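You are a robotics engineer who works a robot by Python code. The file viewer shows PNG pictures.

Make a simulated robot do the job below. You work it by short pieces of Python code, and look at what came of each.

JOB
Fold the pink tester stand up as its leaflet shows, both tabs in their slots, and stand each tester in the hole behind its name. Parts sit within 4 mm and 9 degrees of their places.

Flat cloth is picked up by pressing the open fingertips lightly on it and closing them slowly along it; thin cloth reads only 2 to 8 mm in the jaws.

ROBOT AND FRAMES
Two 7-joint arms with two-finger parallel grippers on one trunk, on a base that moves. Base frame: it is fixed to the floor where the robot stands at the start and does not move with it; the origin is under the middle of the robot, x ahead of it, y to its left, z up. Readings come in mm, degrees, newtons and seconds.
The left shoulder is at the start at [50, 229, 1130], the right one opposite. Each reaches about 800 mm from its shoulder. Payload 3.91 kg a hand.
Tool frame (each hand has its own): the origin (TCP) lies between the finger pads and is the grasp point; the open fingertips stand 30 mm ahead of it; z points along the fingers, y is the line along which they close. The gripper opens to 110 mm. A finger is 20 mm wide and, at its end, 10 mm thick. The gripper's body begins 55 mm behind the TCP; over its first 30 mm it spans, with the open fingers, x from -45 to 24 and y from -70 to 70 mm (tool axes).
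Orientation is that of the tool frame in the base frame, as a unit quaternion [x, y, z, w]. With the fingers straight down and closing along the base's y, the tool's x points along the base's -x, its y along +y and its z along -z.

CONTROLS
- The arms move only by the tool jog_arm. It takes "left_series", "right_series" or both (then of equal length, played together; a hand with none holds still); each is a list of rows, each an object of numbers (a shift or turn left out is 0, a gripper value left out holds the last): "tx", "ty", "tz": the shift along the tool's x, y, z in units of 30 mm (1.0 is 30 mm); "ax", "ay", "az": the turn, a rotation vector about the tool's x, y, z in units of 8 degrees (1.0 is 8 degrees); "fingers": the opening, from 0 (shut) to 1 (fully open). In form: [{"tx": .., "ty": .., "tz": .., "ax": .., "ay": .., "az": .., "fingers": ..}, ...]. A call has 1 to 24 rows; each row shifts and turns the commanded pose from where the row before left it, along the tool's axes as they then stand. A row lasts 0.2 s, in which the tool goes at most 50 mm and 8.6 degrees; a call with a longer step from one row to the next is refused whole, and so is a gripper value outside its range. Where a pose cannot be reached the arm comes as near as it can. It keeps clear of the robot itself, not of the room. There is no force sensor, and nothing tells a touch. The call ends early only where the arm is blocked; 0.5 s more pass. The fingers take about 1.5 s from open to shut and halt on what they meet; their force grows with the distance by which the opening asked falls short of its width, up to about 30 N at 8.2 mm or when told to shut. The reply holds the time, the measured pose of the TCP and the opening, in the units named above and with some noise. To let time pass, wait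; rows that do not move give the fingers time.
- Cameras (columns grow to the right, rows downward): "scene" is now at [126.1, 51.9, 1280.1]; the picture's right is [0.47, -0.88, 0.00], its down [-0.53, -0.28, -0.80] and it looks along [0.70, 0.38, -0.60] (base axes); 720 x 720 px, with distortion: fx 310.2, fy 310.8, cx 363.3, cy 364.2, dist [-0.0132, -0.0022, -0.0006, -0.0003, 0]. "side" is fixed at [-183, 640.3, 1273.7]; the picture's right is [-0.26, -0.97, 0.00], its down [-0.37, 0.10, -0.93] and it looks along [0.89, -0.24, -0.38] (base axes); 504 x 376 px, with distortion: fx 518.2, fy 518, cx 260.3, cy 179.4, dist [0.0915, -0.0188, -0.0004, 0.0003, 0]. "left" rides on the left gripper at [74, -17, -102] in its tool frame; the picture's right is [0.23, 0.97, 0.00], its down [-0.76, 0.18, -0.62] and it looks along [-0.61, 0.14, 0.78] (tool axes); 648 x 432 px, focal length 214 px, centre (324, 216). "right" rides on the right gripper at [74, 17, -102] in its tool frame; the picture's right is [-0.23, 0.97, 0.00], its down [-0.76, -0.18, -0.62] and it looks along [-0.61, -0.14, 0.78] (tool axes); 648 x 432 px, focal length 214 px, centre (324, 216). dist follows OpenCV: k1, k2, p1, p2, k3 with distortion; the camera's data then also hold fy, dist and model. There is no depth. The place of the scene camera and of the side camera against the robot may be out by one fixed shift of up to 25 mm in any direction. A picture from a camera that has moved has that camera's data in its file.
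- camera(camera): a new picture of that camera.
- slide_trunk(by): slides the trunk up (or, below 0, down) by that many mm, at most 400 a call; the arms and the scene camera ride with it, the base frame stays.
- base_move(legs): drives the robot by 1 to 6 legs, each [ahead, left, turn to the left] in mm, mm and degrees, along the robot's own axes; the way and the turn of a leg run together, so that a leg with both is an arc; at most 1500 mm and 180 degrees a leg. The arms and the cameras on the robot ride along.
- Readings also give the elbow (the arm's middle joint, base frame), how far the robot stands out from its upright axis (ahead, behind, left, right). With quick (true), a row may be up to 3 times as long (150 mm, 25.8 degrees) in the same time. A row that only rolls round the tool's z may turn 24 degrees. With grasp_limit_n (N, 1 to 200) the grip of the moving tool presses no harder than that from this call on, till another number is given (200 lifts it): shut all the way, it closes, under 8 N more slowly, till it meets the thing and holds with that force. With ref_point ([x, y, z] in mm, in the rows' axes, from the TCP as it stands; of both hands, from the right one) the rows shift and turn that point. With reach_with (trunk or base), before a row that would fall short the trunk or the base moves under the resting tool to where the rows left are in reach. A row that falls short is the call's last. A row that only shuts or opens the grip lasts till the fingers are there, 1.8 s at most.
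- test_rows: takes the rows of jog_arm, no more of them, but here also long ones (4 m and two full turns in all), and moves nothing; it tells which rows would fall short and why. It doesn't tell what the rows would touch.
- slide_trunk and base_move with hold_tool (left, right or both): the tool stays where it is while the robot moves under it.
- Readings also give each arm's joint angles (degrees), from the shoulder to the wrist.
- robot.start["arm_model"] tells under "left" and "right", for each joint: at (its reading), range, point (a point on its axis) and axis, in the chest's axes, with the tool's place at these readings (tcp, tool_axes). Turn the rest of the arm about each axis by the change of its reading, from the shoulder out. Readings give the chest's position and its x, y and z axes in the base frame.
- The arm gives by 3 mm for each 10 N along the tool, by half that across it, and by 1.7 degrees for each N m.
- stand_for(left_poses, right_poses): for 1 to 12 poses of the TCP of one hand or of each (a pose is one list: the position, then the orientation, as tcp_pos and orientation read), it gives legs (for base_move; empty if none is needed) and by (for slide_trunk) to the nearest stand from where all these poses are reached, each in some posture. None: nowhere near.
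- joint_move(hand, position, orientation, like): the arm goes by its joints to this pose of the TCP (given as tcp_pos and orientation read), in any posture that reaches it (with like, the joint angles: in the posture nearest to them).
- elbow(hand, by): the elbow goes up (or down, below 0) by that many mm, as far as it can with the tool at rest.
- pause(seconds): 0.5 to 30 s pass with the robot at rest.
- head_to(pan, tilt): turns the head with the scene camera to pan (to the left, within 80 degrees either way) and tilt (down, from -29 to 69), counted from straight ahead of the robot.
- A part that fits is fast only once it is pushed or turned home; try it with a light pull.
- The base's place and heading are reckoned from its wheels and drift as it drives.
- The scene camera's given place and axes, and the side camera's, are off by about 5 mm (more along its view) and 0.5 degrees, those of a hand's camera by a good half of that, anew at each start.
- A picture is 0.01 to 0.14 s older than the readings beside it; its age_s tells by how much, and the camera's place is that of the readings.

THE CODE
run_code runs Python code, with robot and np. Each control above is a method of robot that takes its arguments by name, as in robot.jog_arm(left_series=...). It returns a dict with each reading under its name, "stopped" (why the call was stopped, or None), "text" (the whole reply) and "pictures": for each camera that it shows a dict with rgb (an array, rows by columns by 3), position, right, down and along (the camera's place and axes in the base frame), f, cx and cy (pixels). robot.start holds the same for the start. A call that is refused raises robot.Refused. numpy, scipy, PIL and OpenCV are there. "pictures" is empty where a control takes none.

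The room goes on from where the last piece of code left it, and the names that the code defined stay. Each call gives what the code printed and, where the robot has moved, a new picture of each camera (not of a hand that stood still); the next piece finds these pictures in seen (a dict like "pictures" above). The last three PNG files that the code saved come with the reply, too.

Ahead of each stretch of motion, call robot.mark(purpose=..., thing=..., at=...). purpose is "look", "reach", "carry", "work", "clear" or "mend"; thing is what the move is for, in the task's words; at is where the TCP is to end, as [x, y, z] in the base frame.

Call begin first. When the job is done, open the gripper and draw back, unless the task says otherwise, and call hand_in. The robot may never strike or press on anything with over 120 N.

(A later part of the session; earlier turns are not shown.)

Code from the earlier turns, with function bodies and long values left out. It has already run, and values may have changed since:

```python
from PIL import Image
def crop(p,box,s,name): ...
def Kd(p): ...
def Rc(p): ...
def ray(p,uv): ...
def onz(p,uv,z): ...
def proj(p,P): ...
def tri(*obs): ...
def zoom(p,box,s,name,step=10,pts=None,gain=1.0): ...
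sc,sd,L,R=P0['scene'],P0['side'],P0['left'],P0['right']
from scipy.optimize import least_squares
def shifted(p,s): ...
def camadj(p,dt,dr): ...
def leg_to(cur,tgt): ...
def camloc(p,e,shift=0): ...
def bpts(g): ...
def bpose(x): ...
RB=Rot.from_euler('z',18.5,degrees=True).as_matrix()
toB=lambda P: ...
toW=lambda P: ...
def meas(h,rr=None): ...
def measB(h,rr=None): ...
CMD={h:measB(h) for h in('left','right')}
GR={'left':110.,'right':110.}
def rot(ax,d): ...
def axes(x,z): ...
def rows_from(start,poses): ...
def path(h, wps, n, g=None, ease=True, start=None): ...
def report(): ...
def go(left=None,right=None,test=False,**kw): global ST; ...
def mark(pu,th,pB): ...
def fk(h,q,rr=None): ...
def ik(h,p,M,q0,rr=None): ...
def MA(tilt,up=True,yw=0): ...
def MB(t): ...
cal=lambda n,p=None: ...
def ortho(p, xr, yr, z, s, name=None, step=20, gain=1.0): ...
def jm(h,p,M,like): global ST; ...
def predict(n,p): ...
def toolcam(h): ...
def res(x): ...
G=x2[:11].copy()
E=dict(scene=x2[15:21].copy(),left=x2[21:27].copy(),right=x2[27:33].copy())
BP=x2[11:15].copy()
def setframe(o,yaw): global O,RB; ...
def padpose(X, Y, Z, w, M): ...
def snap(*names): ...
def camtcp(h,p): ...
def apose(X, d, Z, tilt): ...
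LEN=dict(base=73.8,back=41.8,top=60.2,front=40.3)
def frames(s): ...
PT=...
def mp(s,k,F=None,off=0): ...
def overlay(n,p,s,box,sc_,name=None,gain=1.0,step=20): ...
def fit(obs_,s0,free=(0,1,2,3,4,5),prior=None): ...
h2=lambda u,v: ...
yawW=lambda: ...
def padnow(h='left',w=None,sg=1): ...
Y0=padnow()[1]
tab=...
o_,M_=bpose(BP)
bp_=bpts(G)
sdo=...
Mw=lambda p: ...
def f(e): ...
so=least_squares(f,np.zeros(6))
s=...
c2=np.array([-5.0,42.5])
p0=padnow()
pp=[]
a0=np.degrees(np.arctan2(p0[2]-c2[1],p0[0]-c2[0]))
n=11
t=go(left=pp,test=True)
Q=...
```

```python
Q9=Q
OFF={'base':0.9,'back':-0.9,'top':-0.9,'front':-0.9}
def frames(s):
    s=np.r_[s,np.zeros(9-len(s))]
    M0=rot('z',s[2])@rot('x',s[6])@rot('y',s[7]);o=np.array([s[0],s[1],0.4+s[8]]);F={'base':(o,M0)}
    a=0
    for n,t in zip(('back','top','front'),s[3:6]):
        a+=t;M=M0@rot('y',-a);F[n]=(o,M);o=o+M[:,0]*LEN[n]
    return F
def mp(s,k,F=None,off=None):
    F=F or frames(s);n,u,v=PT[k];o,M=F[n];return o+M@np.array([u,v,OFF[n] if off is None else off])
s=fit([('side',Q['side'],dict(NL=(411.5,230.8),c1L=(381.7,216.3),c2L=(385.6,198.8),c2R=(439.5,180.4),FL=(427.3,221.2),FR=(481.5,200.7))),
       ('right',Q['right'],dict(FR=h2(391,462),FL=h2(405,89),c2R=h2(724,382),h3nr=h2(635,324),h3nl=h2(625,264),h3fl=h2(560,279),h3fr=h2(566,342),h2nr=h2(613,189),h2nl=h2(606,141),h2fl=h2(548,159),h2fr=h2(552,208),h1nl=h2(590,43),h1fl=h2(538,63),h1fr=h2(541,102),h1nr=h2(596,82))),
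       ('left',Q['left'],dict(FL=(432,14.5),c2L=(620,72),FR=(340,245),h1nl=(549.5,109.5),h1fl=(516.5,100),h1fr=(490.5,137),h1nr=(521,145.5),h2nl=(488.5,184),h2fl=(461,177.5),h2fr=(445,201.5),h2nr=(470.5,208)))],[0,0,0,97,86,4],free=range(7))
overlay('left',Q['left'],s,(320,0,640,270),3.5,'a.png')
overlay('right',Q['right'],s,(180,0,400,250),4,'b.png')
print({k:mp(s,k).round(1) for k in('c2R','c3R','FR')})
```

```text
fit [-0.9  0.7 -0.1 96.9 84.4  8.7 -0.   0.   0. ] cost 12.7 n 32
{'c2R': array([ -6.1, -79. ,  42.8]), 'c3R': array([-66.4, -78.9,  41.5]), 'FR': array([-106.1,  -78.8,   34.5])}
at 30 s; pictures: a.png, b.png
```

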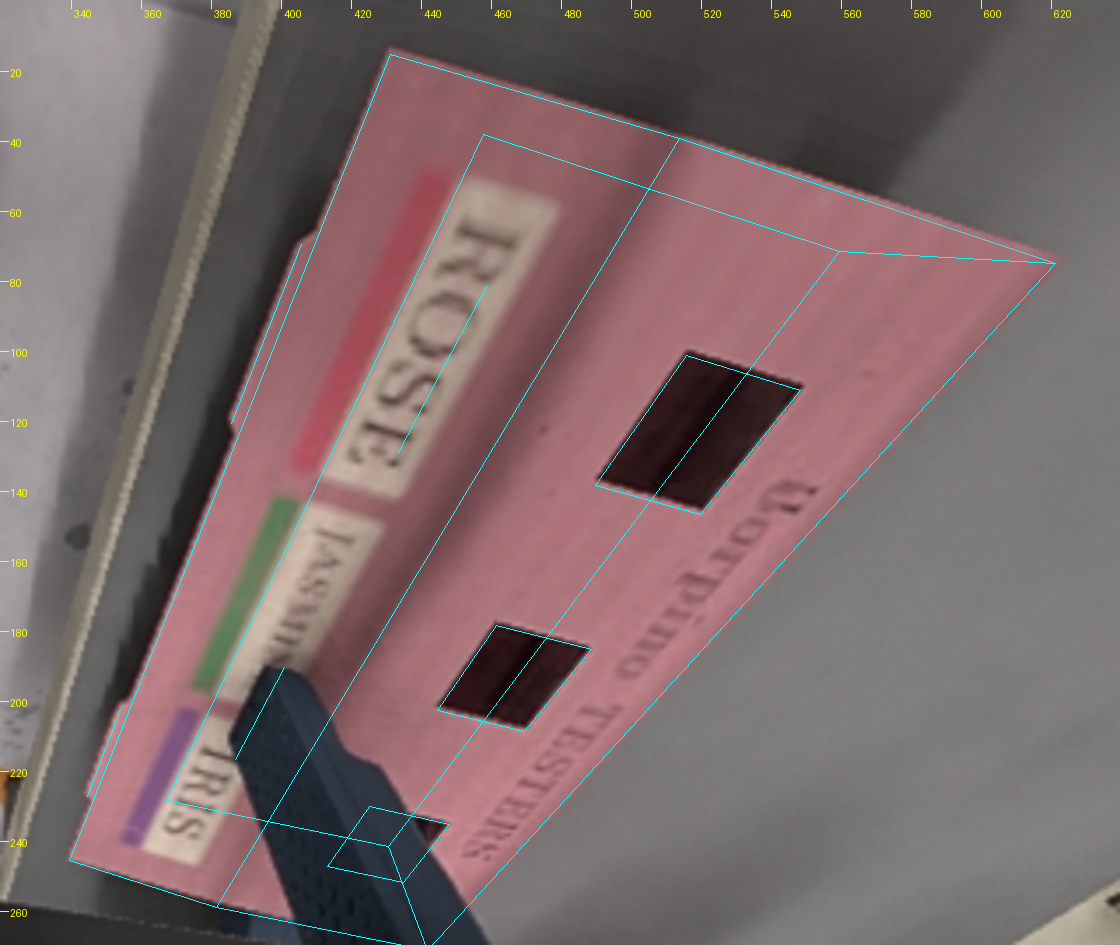

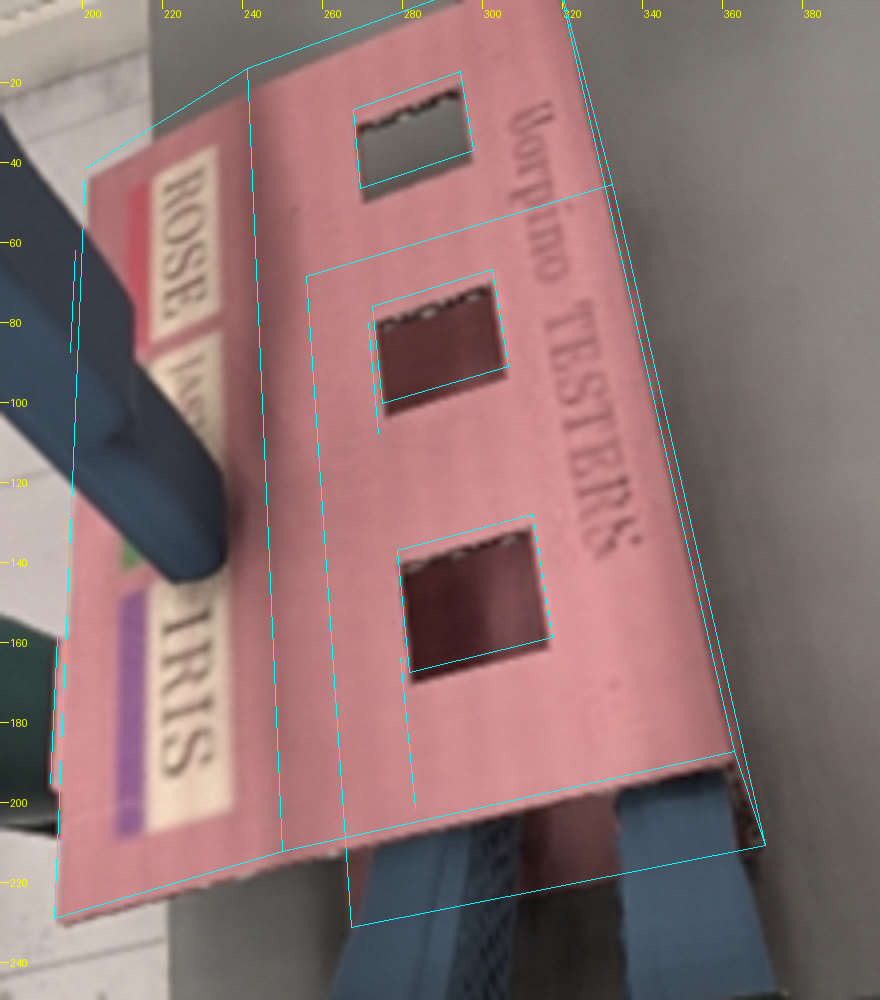

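```python
M=MB(0);wp=[(padpose(-73,-19,68,100,MB(1.5)),MB(1.5)),(padpose(-52,-12,95,100,MB(1)),MB(1)),(padpose(-18,-3,118,100,M),M)]
pp=path('left',wp,9)
mark('reach','pink tester stand: front panel',pp[-1][0])
go(left=pp)
Q=snap('left','right','scene','side')
zoom(Q['side'],(360,110,504,250),7,'a.png')
Image.fromarray(Q['right']['rgb']).resize((1296,864),Image.BICUBIC).save('b.png')
```

```text
left tcp [-67.6  -4.3 148.4] tip [-67.7  -4.3 118.4] err [ 0.4 -1.3  0.4] [ 0.   0.2 -0. ] w 100.1 q [88.4, 16.0, -87.1, 112.7, 89.6, -92.9, 7.0] elb [-50. 295. 323.]
right tcp [-29.7 -80.6  26.8] tip [-29.  -55.9   9.8] err [-0.6  0.   3.9] [ 0.5 -0.4 -0.2] w 18.5 q [53.8, 55.4, -84.0, 110.9, -69.0, 34.0, -62.7] elb [-205. -470.  222.]
at 32 s; pictures: scene, left, side, a.png, b.png
```

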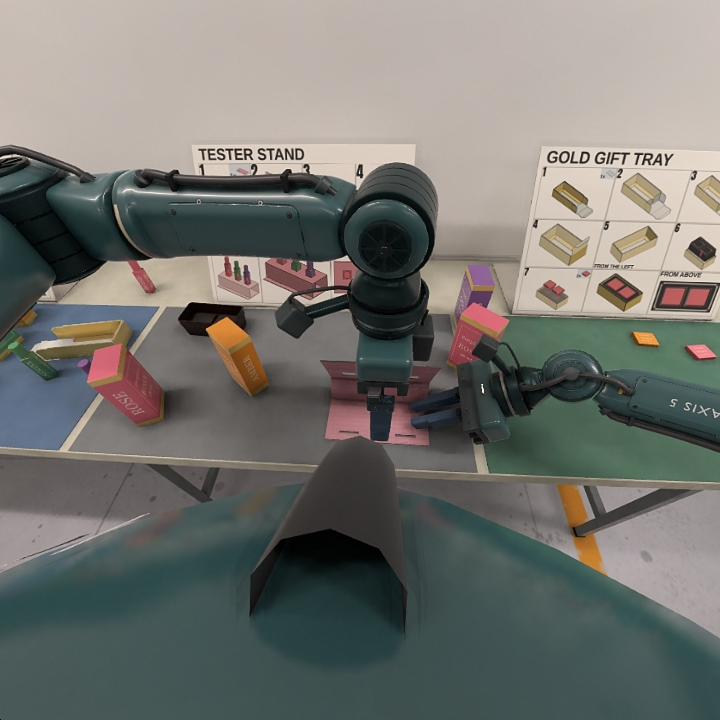

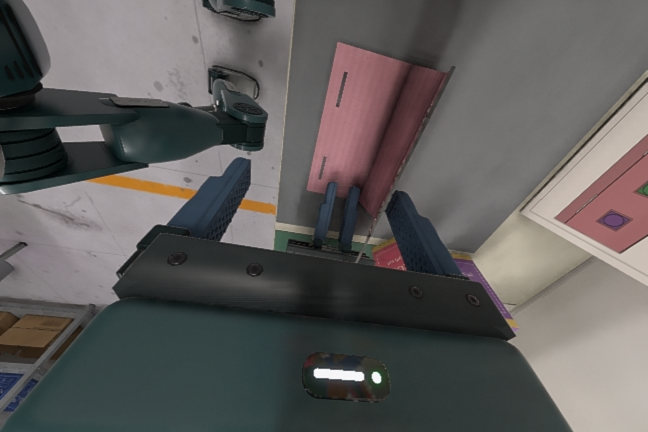

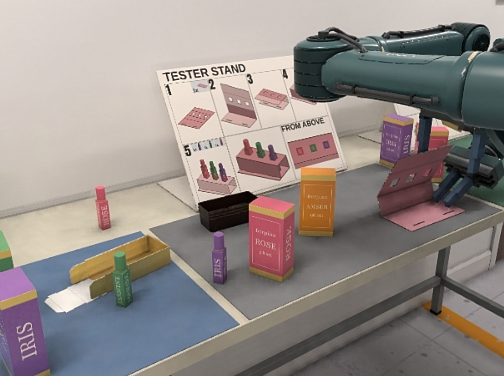

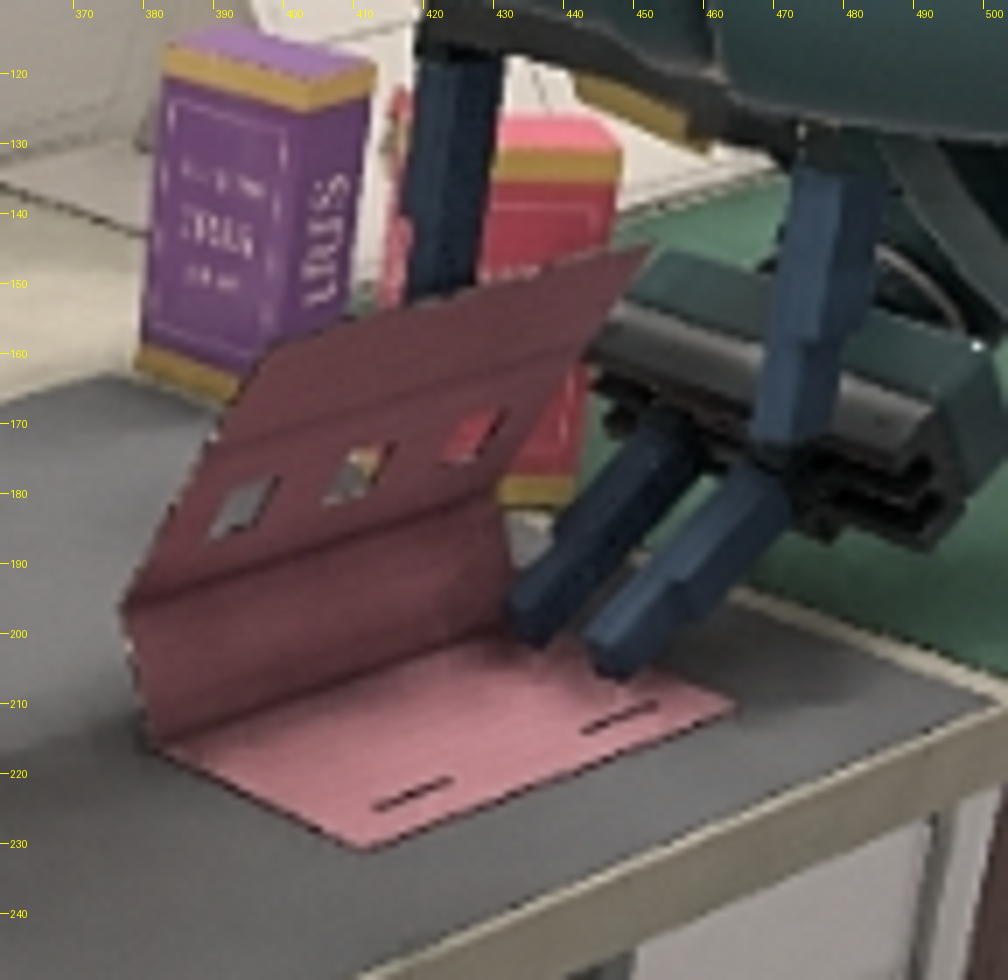

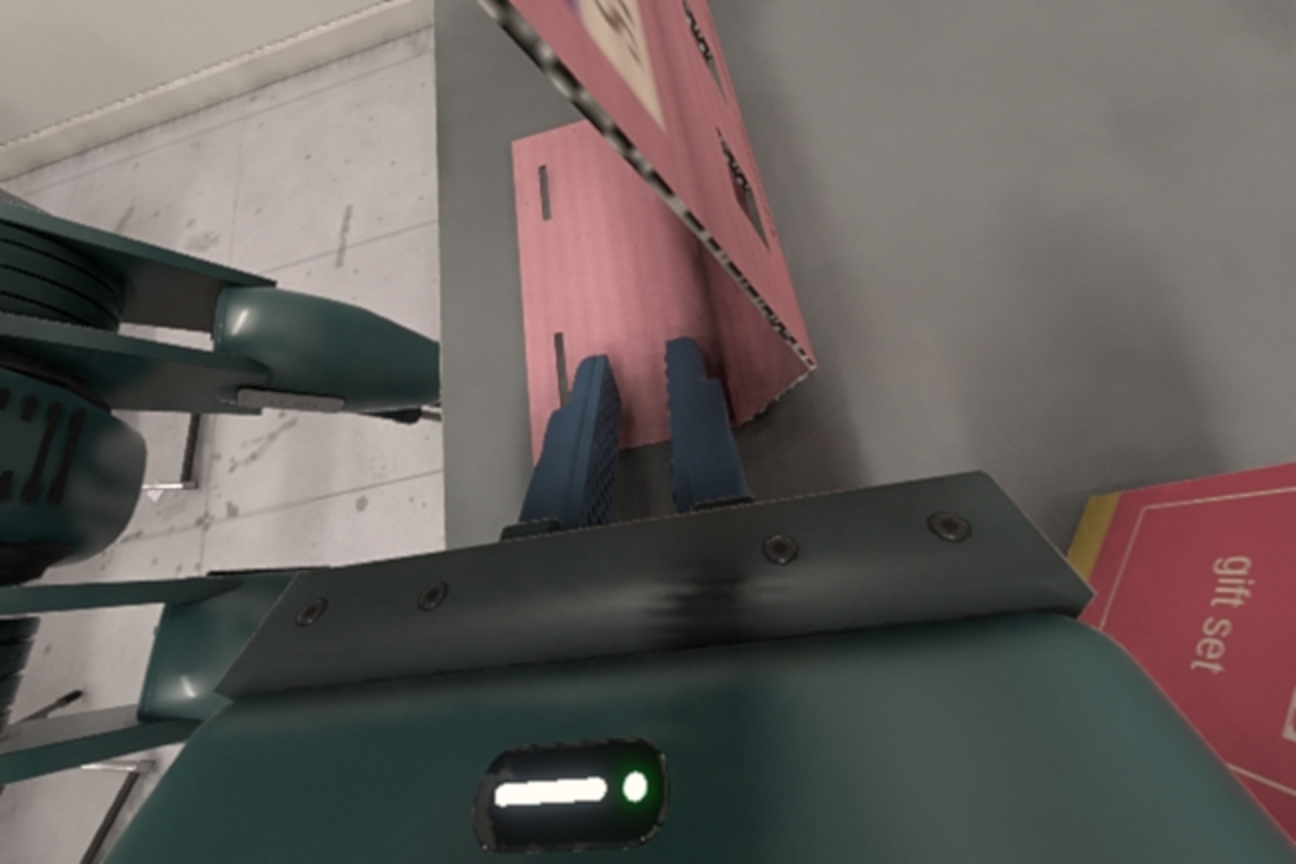

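```python
Q10=Q
s=fit([('side',Q['side'],dict(NL=(411.5,230.8),NR=(464.6,210.2),c1L=(381.7,216.3),c2L=(376.6,196.3),FL=(397,159.7),FR=(454,144.3))),
       ('right',Q['right'],dict(NL=h2(512,142),c2R=h2(816,368),c1R=h2(738,428),slotL_l=h2(542,165),slotL_r=h2(547,219))),
       ('left',Q['left'],dict(NL=(337,42),NR=(307,189.5),c1L=(411,64),FL=(454,66),c2R=(374,217)))],[0,0,0,70,50,4],free=range(7))
overlay('left',Q['left'],s,(280,20,480,270),4,'a.png')
print({k:mp(s,k).round(1) for k in('c2R','c3R','FR')})
```

```text
fit [-1.2 -0.6 -0.4 65.5 38.4 25.9 -0.2  0.   0. ] cost 7.1 n 16
{'c2R': array([ 16.5, -80.4,  39. ]), 'c3R': array([  1.8, -80.1,  97.7]), 'FR': array([-24. , -79.8, 128.7])}
at 32 s; pictures: a.png
```

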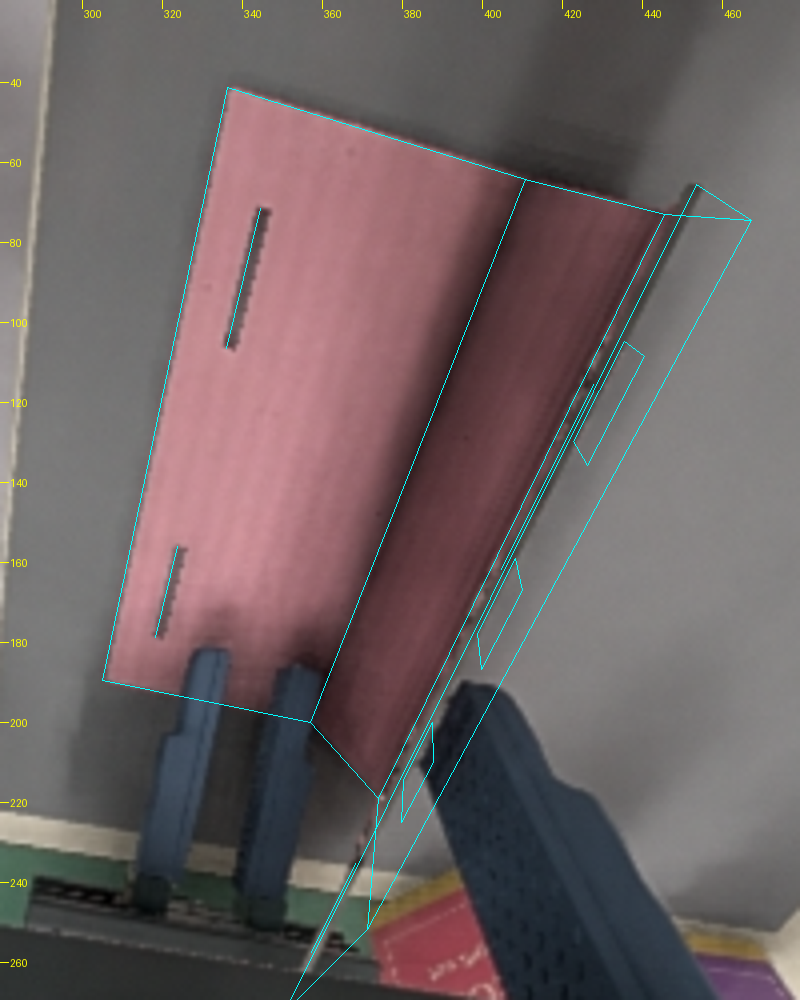

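```python
s=fit([('side',Q['side'],dict(NL=(411.5,230.8),NR=(464.6,210.2),c1L=(381.7,216.3),c2L=(376.6,196.3),FL=(397,159.7),FR=(454,144.3),c3L=(389,173.7),c3R=(442.7,159.3),h1nl=(389,186.8),h3fr=(432.5,167.3))),
       ('right',Q['right'],dict(NL=h2(512,142),c2R=h2(816,368),c1R=h2(738,428),slotL_l=h2(542,165),slotL_r=h2(547,219))),
       ('left',Q['left'],dict(NL=(337,42),NR=(307,189.5),c1L=(411,64),FL=(455,66.5),c2R=(375,217)))],[0,0,0,65,50,2],free=range(7),prior=[10,10,5,60,60,3,3,3,2])
overlay('right',Q['right'],s,(220,0,440,240),4,'a.png')
overlay('side',Q['side'],s,(360,130,480,240),8,'b.png')
print({k:mp(s,k).round(1) for k in('c2R','c3R','FR','FL')},padnow())
```

```text
fit [-1.1 -0.5 -0.3 65.1 48.6  1.5 -0.1  0.   0. ] cost 10.2 n 20
{'c2R': array([ 16.9, -80.3,  38.8]), 'c3R': array([ -7.3, -80.1,  93.9]), 'FR': array([-24.5, -80. , 130.4]), 'FL': array([-23.6,  79.6, 130.2])} [-18.  -3. 118.]
at 32 s; pictures: a.png, b.png
```

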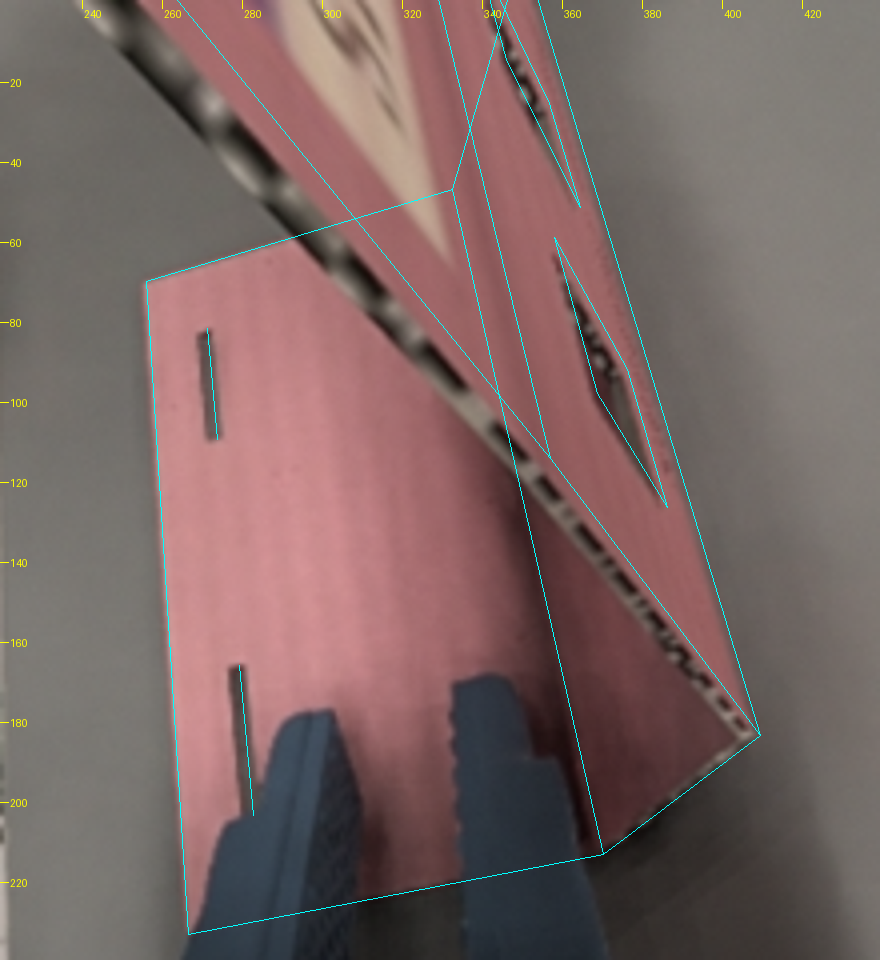

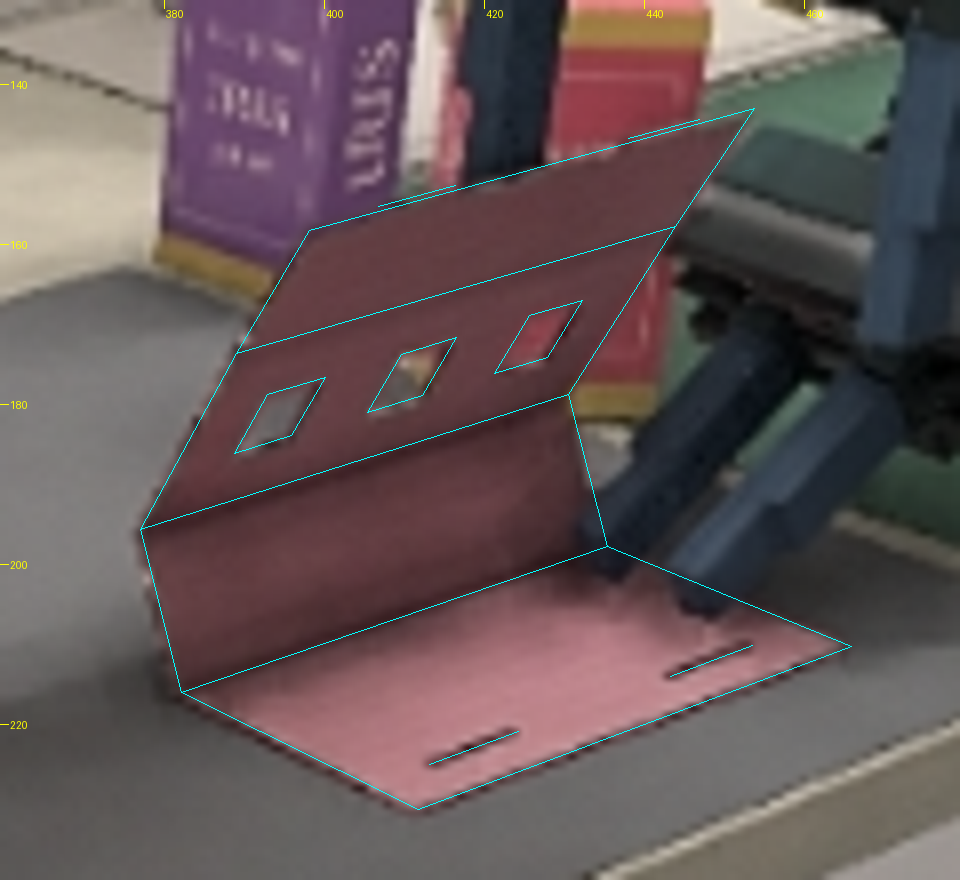

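```python
setframe(toW([-1.0,0,0]),yawW()-0.3)
def MU(lean,roll=20): return rot('y',lean)@rot('x',-roll)@MB(0)
def cpt(t1,t2,t3,sv,Y=5):
    o,M=frames([0,0,0,t1,t2,t3])['front'];return o+M@np.array([sv,Y,-0.9])
def npose(P,w,M): return np.array(P,float)-M@np.array([10,-w/2,30.])   # low corner of the near pad at P
M7=MU(7);n7=M7[:,1];print(M7)
KB=np.array([(96,84,15),(95,85,35),(91,86,52),(87,87,68),(84,89,82),(83,90,90.)])
def stateB(w):
    us=np.linspace(0,5,501);T=np.array([np.interp(us,range(6),KB[:,i]) for i in range(3)]).T
    ws=np.array([(np.array([0,0,.4])-cpt(*t,26))@n7+0.9 for t in T])
    i=np.argmin(abs(ws-w));return T[i],cpt(*T[i],26)
for w in (94,89,81,73,65,62):print(w,*stateB(w))
wp=[(npose([-75,2,138],100,MU(2,7)),MU(2,7)),(npose([-25,5,141],100,MU(5,15)),MU(5,15)),(npose([-3,5,131],100,M7),M7),(npose(cpt(65,49,1.5,23)+11*n7,100,M7),M7)]
for t,sv in (((73,57,4),25),((81,66,6),28),((88,74,8.5),32)):
    wp.append((npose(cpt(*t,sv)+10*n7,100,M7),M7))
wp.append((npose(cpt(93,80,11,25),100,M7),M7))
pp=path('left',wp,18)
for w in (96,92.5,89,85,81):
    t,P=stateB(w)
    if w==96:P=cpt(96,84,14,26)
    pp.append((npose(P,w,M7),M7,w))
for p,N,w in pp: print((p+N@np.array([10,-(w or 100)/2,30])).round(0),w)
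mark('work','pink tester stand: fold the front panel down',pp[-1][0])
t=go(left=pp,test=True)
```

```text
[[-0.04  0.99 -0.11]
 [ 0.94  0.   -0.34]
 [-0.34 -0.12 -0.93]]
94 [95.88 84.12 17.4 ] [-89.56   5.    35.06]
89 [94.84 85.04 35.68] [-85.4    5.    27.79]
81 [90.44 86.14 54.24] [-77.54   5.    26.2 ]
73 [86.55 87.3  70.1 ] [-69.56   5.    25.61]
65 [83.69 89.31 84.48] [-61.67   5.    24.1 ]
62 [83. 90. 90.] [-58.72   5.    23.53]
[-109.    5.  123.] None
[-100.    4.  129.] None
[-89.   3. 135.] None
[-76.   2. 138.] None
[-62.   2. 139.] None
[-46.   3. 140.] None
[-30.   5. 141.] None
[-14.   5. 139.] None
[ -3.   5. 132.] None
[ -5.   5. 115.] None
[-16.   5. 108.] None
[-35.   5. 103.] None
[-48.   5.  95.] None
[-60.   5.  85.] None
[-70.   5.  75.] None
[-77.   5.  66.] None
[-83.   5.  57.] None
[-87.   5.  49.] None
[-90.   5.  37.] 96
[-88.   5.  32.] 92.5
[-85.   5.  28.] 89
[-82.   5.  27.] 85
[-78.   5.  26.] 81
every row is in reach
at 32 s; pictures: scene, side
```

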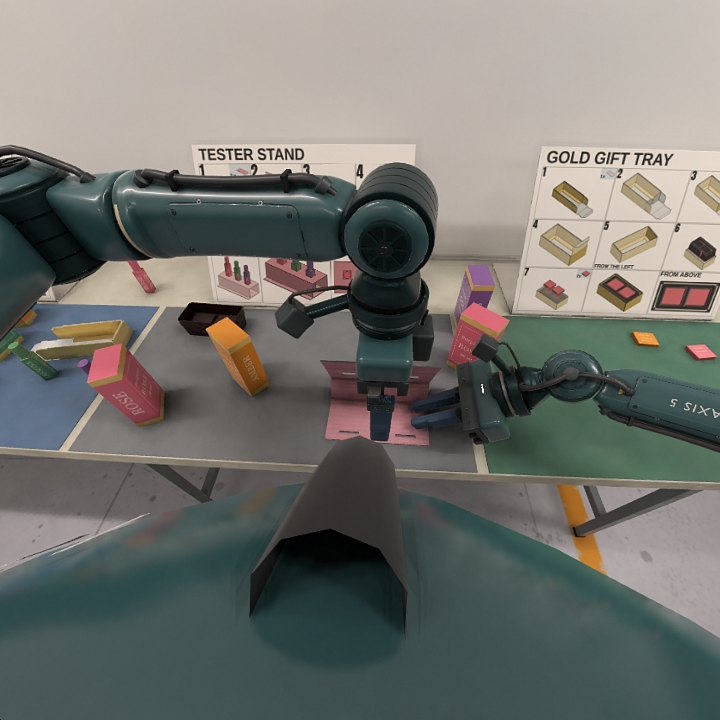

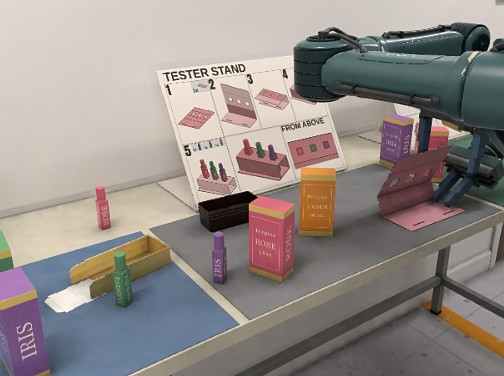

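```python
go(left=pp,grasp_limit_n=9)
Q=snap('left','right','scene','side')
zoom(Q['side'],(360,130,504,250),8,'a.png')
Image.fromarray(Q['right']['rgb']).resize((1296,864),Image.BICUBIC).save('b.png')
Image.fromarray(Q['left']['rgb']).resize((1296,864),Image.BICUBIC).save('c.png')
```

```text
left tcp [-27.4   6.3  61.4] tip [-29.4  -4.1  33.3] err [6.1 0.5 8.8] [-0.2 -2.7  0.4] w 84.8 q [71.5, 29.2, -86.2, 109.1, 81.0, -71.0, -10.6] elb [-88. 365. 243.]
right tcp [-27.6 -82.2  27.1] tip [-27.  -57.4  10.2] err [ 0.1 -1.4  4.2] [ 0.7 -0.  -0.4] w 18.3 q [53.7, 55.6, -83.8, 110.7, -68.4, 34.2, -62.9] elb [-198. -476.  216.]
at 37 s; pictures: scene, left, side, a.png, b.png, c.png
```

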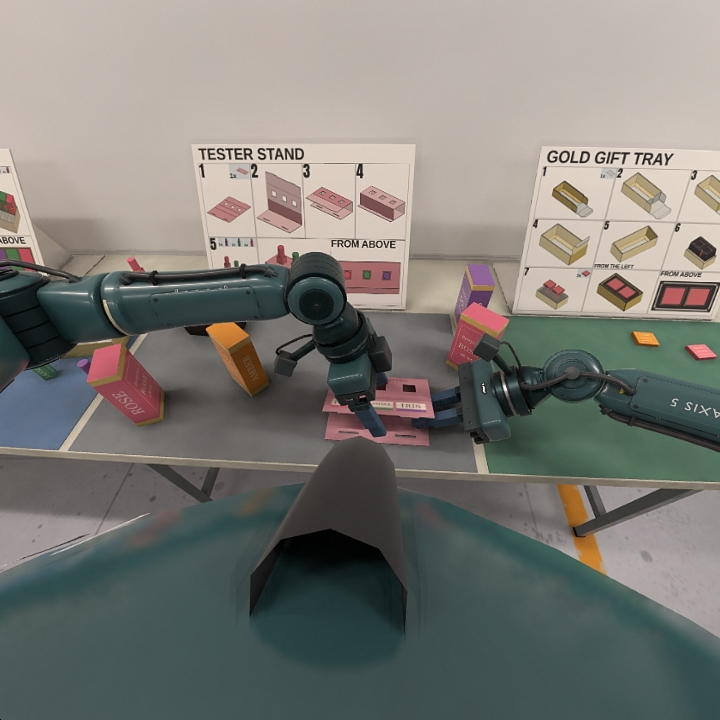

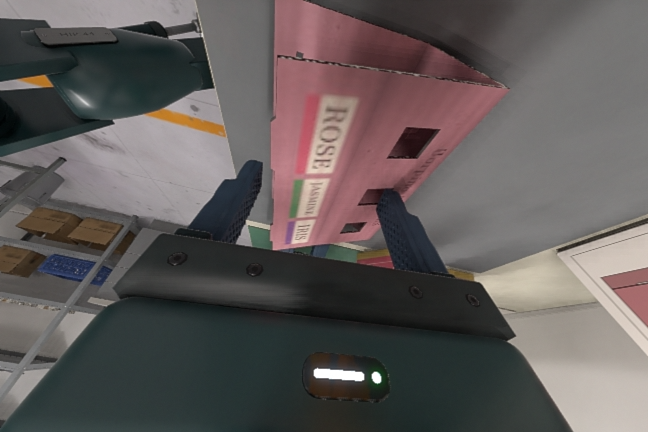

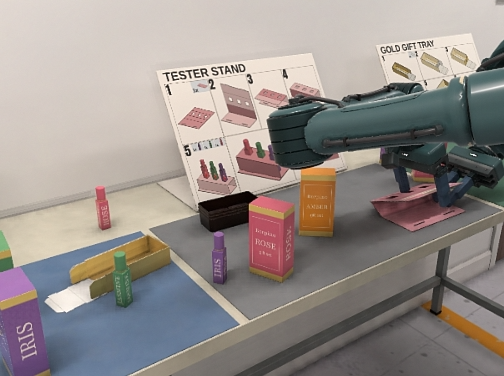

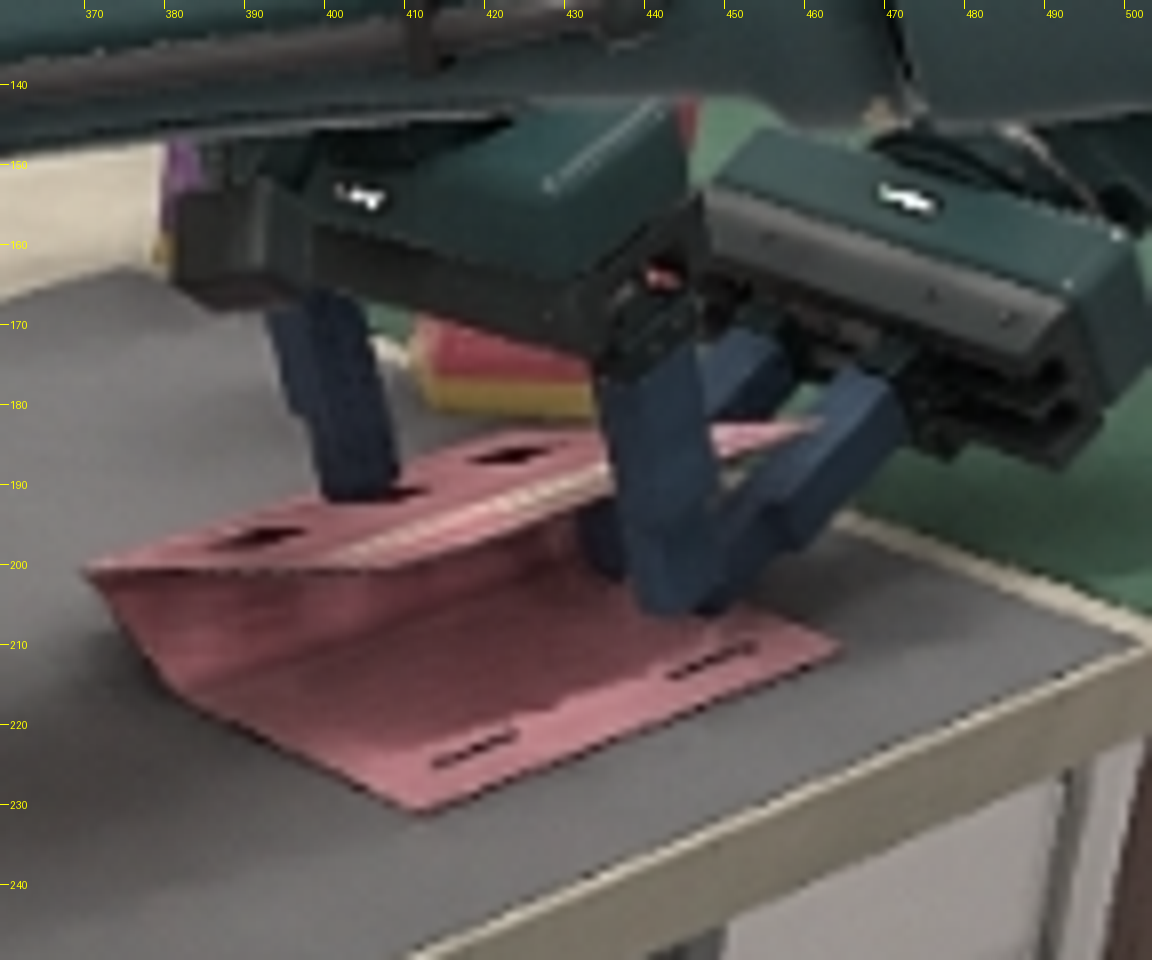

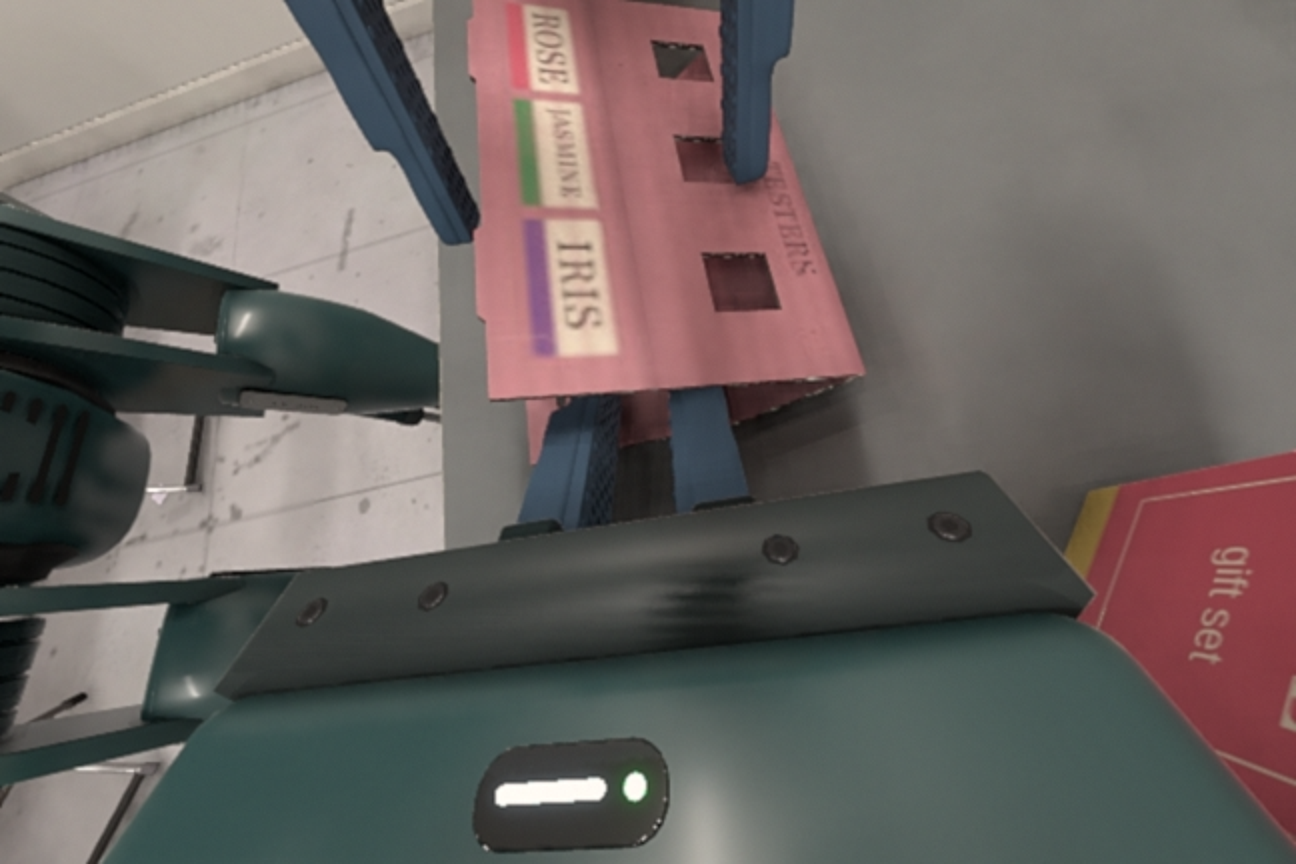

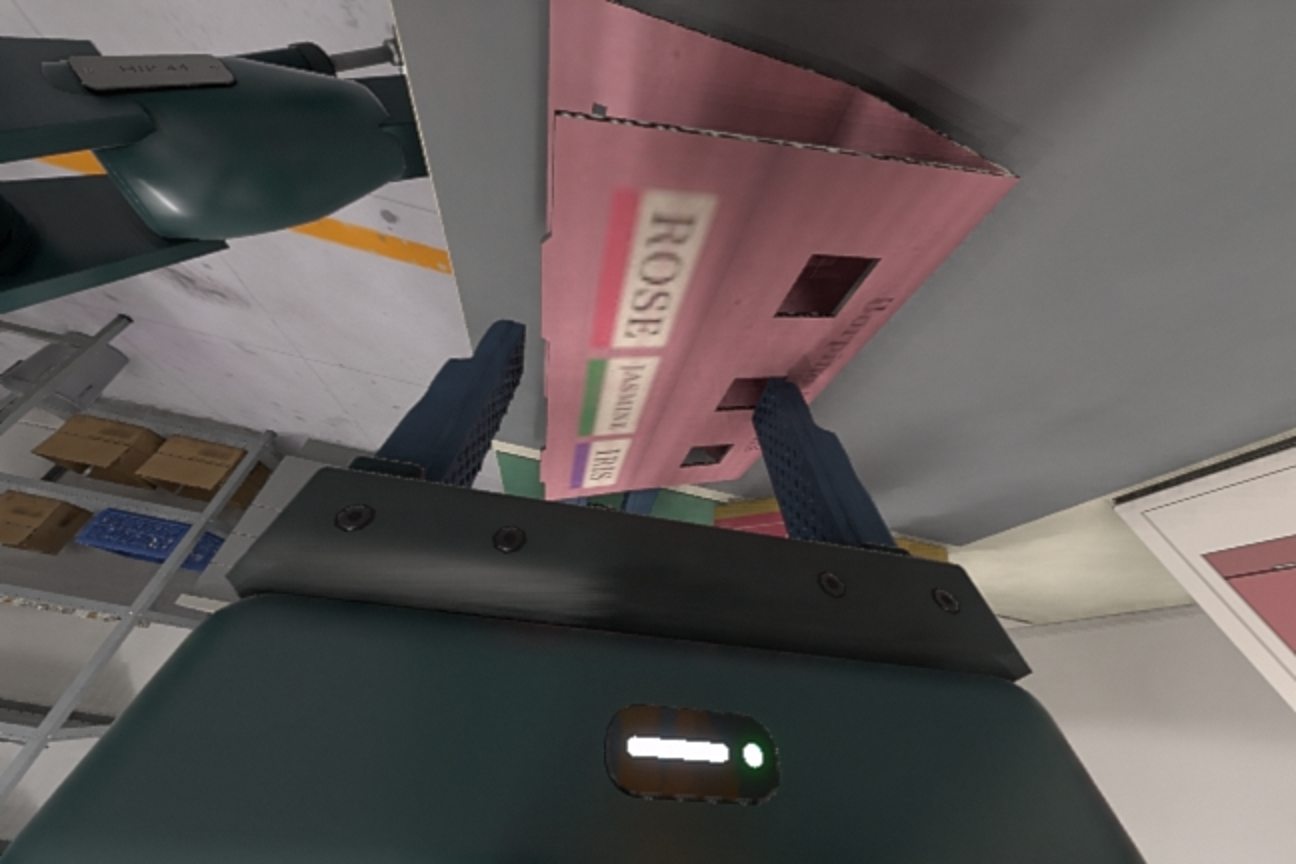

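```python
Q11=Q
s=fit([('side',Q['side'],dict(NL=(411.5,231),NR=(464.8,210.7),c1L=(381.3,216),c2L=(369.7,200.6),FL=(409.5,200.6),FR=(463,182.3))),
       ('right',Q['right'],dict(FR=h2(489,400),c2R=h2(865,375),h3nr=h2(781,309),h3nl=h2(765,252),h3fl=h2(701,252),h3fr=h2(716,312),h2fl=h2(674,135),h2fr=h2(683,182),h1fl=h2(651,40),h1nl=h2(701,42),h1fr=h2(659,78),h1nr=h2(713,82))),
       ('left',Q['left'],dict(FL=h2(555,113),c2L=h2(1019,177),c1L=h2(865,92),h1nl=h2(881,259),h1fl=h2(812,253),h1fr=h2(773,318),h1nr=h2(835,317),FR=h2(547,499)))],[0,0,0,35,125,2],free=range(9))
overlay('left',Q['left'],s,(230,0,530,270),3.5,'a.png')
print({k:mp(s,k).round(1) for k in('c2R','c2L','c3R','FR','FL','h2nl','h2nr','h2fl')})
p,M=measB('left')
for a in (10,-10):
    for b in (42.4,52.4,-42.4):print(a,b,(p+M@[a,b,30]).round(1))
```

```text
fit [  1.5   0.2   0.4  35.9 124.6   0.4  -0.    0.8  -3.4] cost 15.0 n 26
{'c2R': array([ 36.5, -79.3,  21.9]), 'c2L': array([35.5, 80.3, 21.8]), 'c3R': array([-19.9, -79.7,  42.9]), 'FR': array([-57.8, -79.9,  56.6]), 'FL': array([-58.8,  79.7,  56.5]), 'h2nl': array([17.2, 10.5, 28.8]), 'h2nr': array([17.3, -9.8, 28.8]), 'h2fl': array([-1.8, 10.4, 35.9])}
10 42.4 [12.6  5.6 26.7]
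10 52.4 [22.5  5.7 26. ]
10 -42.4 [-72.    5.   33.1]
-10 42.4 [ 13.2 -13.1  33.6]
-10 52.4 [ 23.2 -13.   32.8]
-10 -42.4 [-71.3 -13.8  39.9]
at 37 s; pictures: a.png
```

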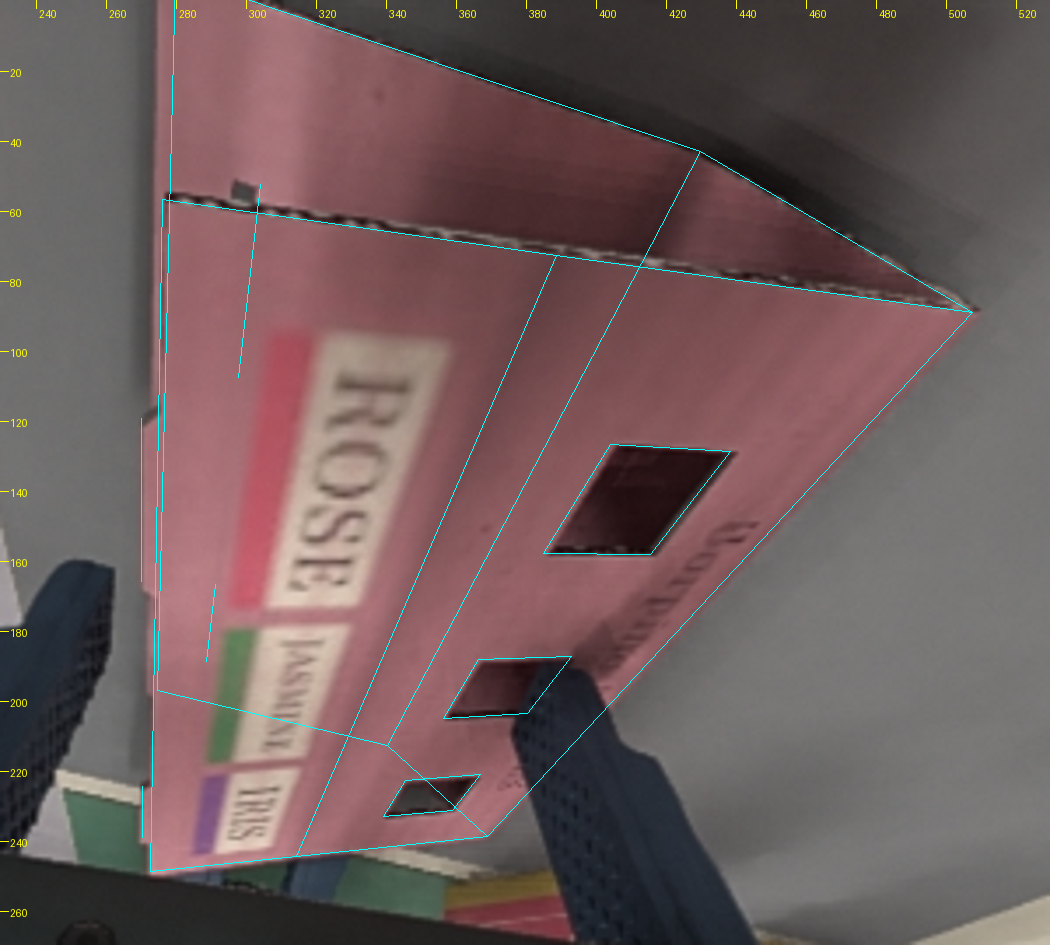

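```python
def nearnow():
    p,M=CMD['left'];return p+M@np.array([10,-GR['left']/2,30.])
print(nearnow())
pp=[(npose(P,w,M7),M7,w) for P,w in (([-78,5,36],85),([-82,5,45],92),([-88,5,56],100),([-93,5,70],106),([-94,5,86],106),([-90,5,101],106),([-84,5,112],106),([-80,5,117],106))]
mark('mend','pink tester stand: lift off the top panel',pp[-1][0])
go(left=pp,grasp_limit_n=20)
Q=snap('left','right','scene','side')
zoom(Q['side'],(360,130,504,250),8,'a.png')
Image.fromarray(Q['right']['rgb']).resize((1296,864),Image.BICUBIC).save('b.png')
Image.fromarray(Q['left']['rgb']).resize((1296,864),Image.BICUBIC).save('c.png')
```

```text
[-77.54   5.    26.2 ]
left tcp [-23.4   6.5 142.1] tip [-26.7  -3.7 114.1] err [0.2 0.6 0.2] [ 0.1 -0.2 -0. ] w 106.4 q [79.2, 28.5, -80.0, 109.1, 92.6, -79.1, -9.5] elb [-77. 362. 281.]
right tcp [-29.1 -81.1  26.9] tip [-28.5 -56.4   9.9] err [-1.4 -0.3  4. ] [ 0.4 -0.4 -0.1] w 18.3 q [53.8, 55.4, -84.0, 110.9, -69.0, 34.0, -62.7] elb [-199. -471.  219.]
at 40 s; pictures: scene, left, side, a.png, b.png, c.png
```

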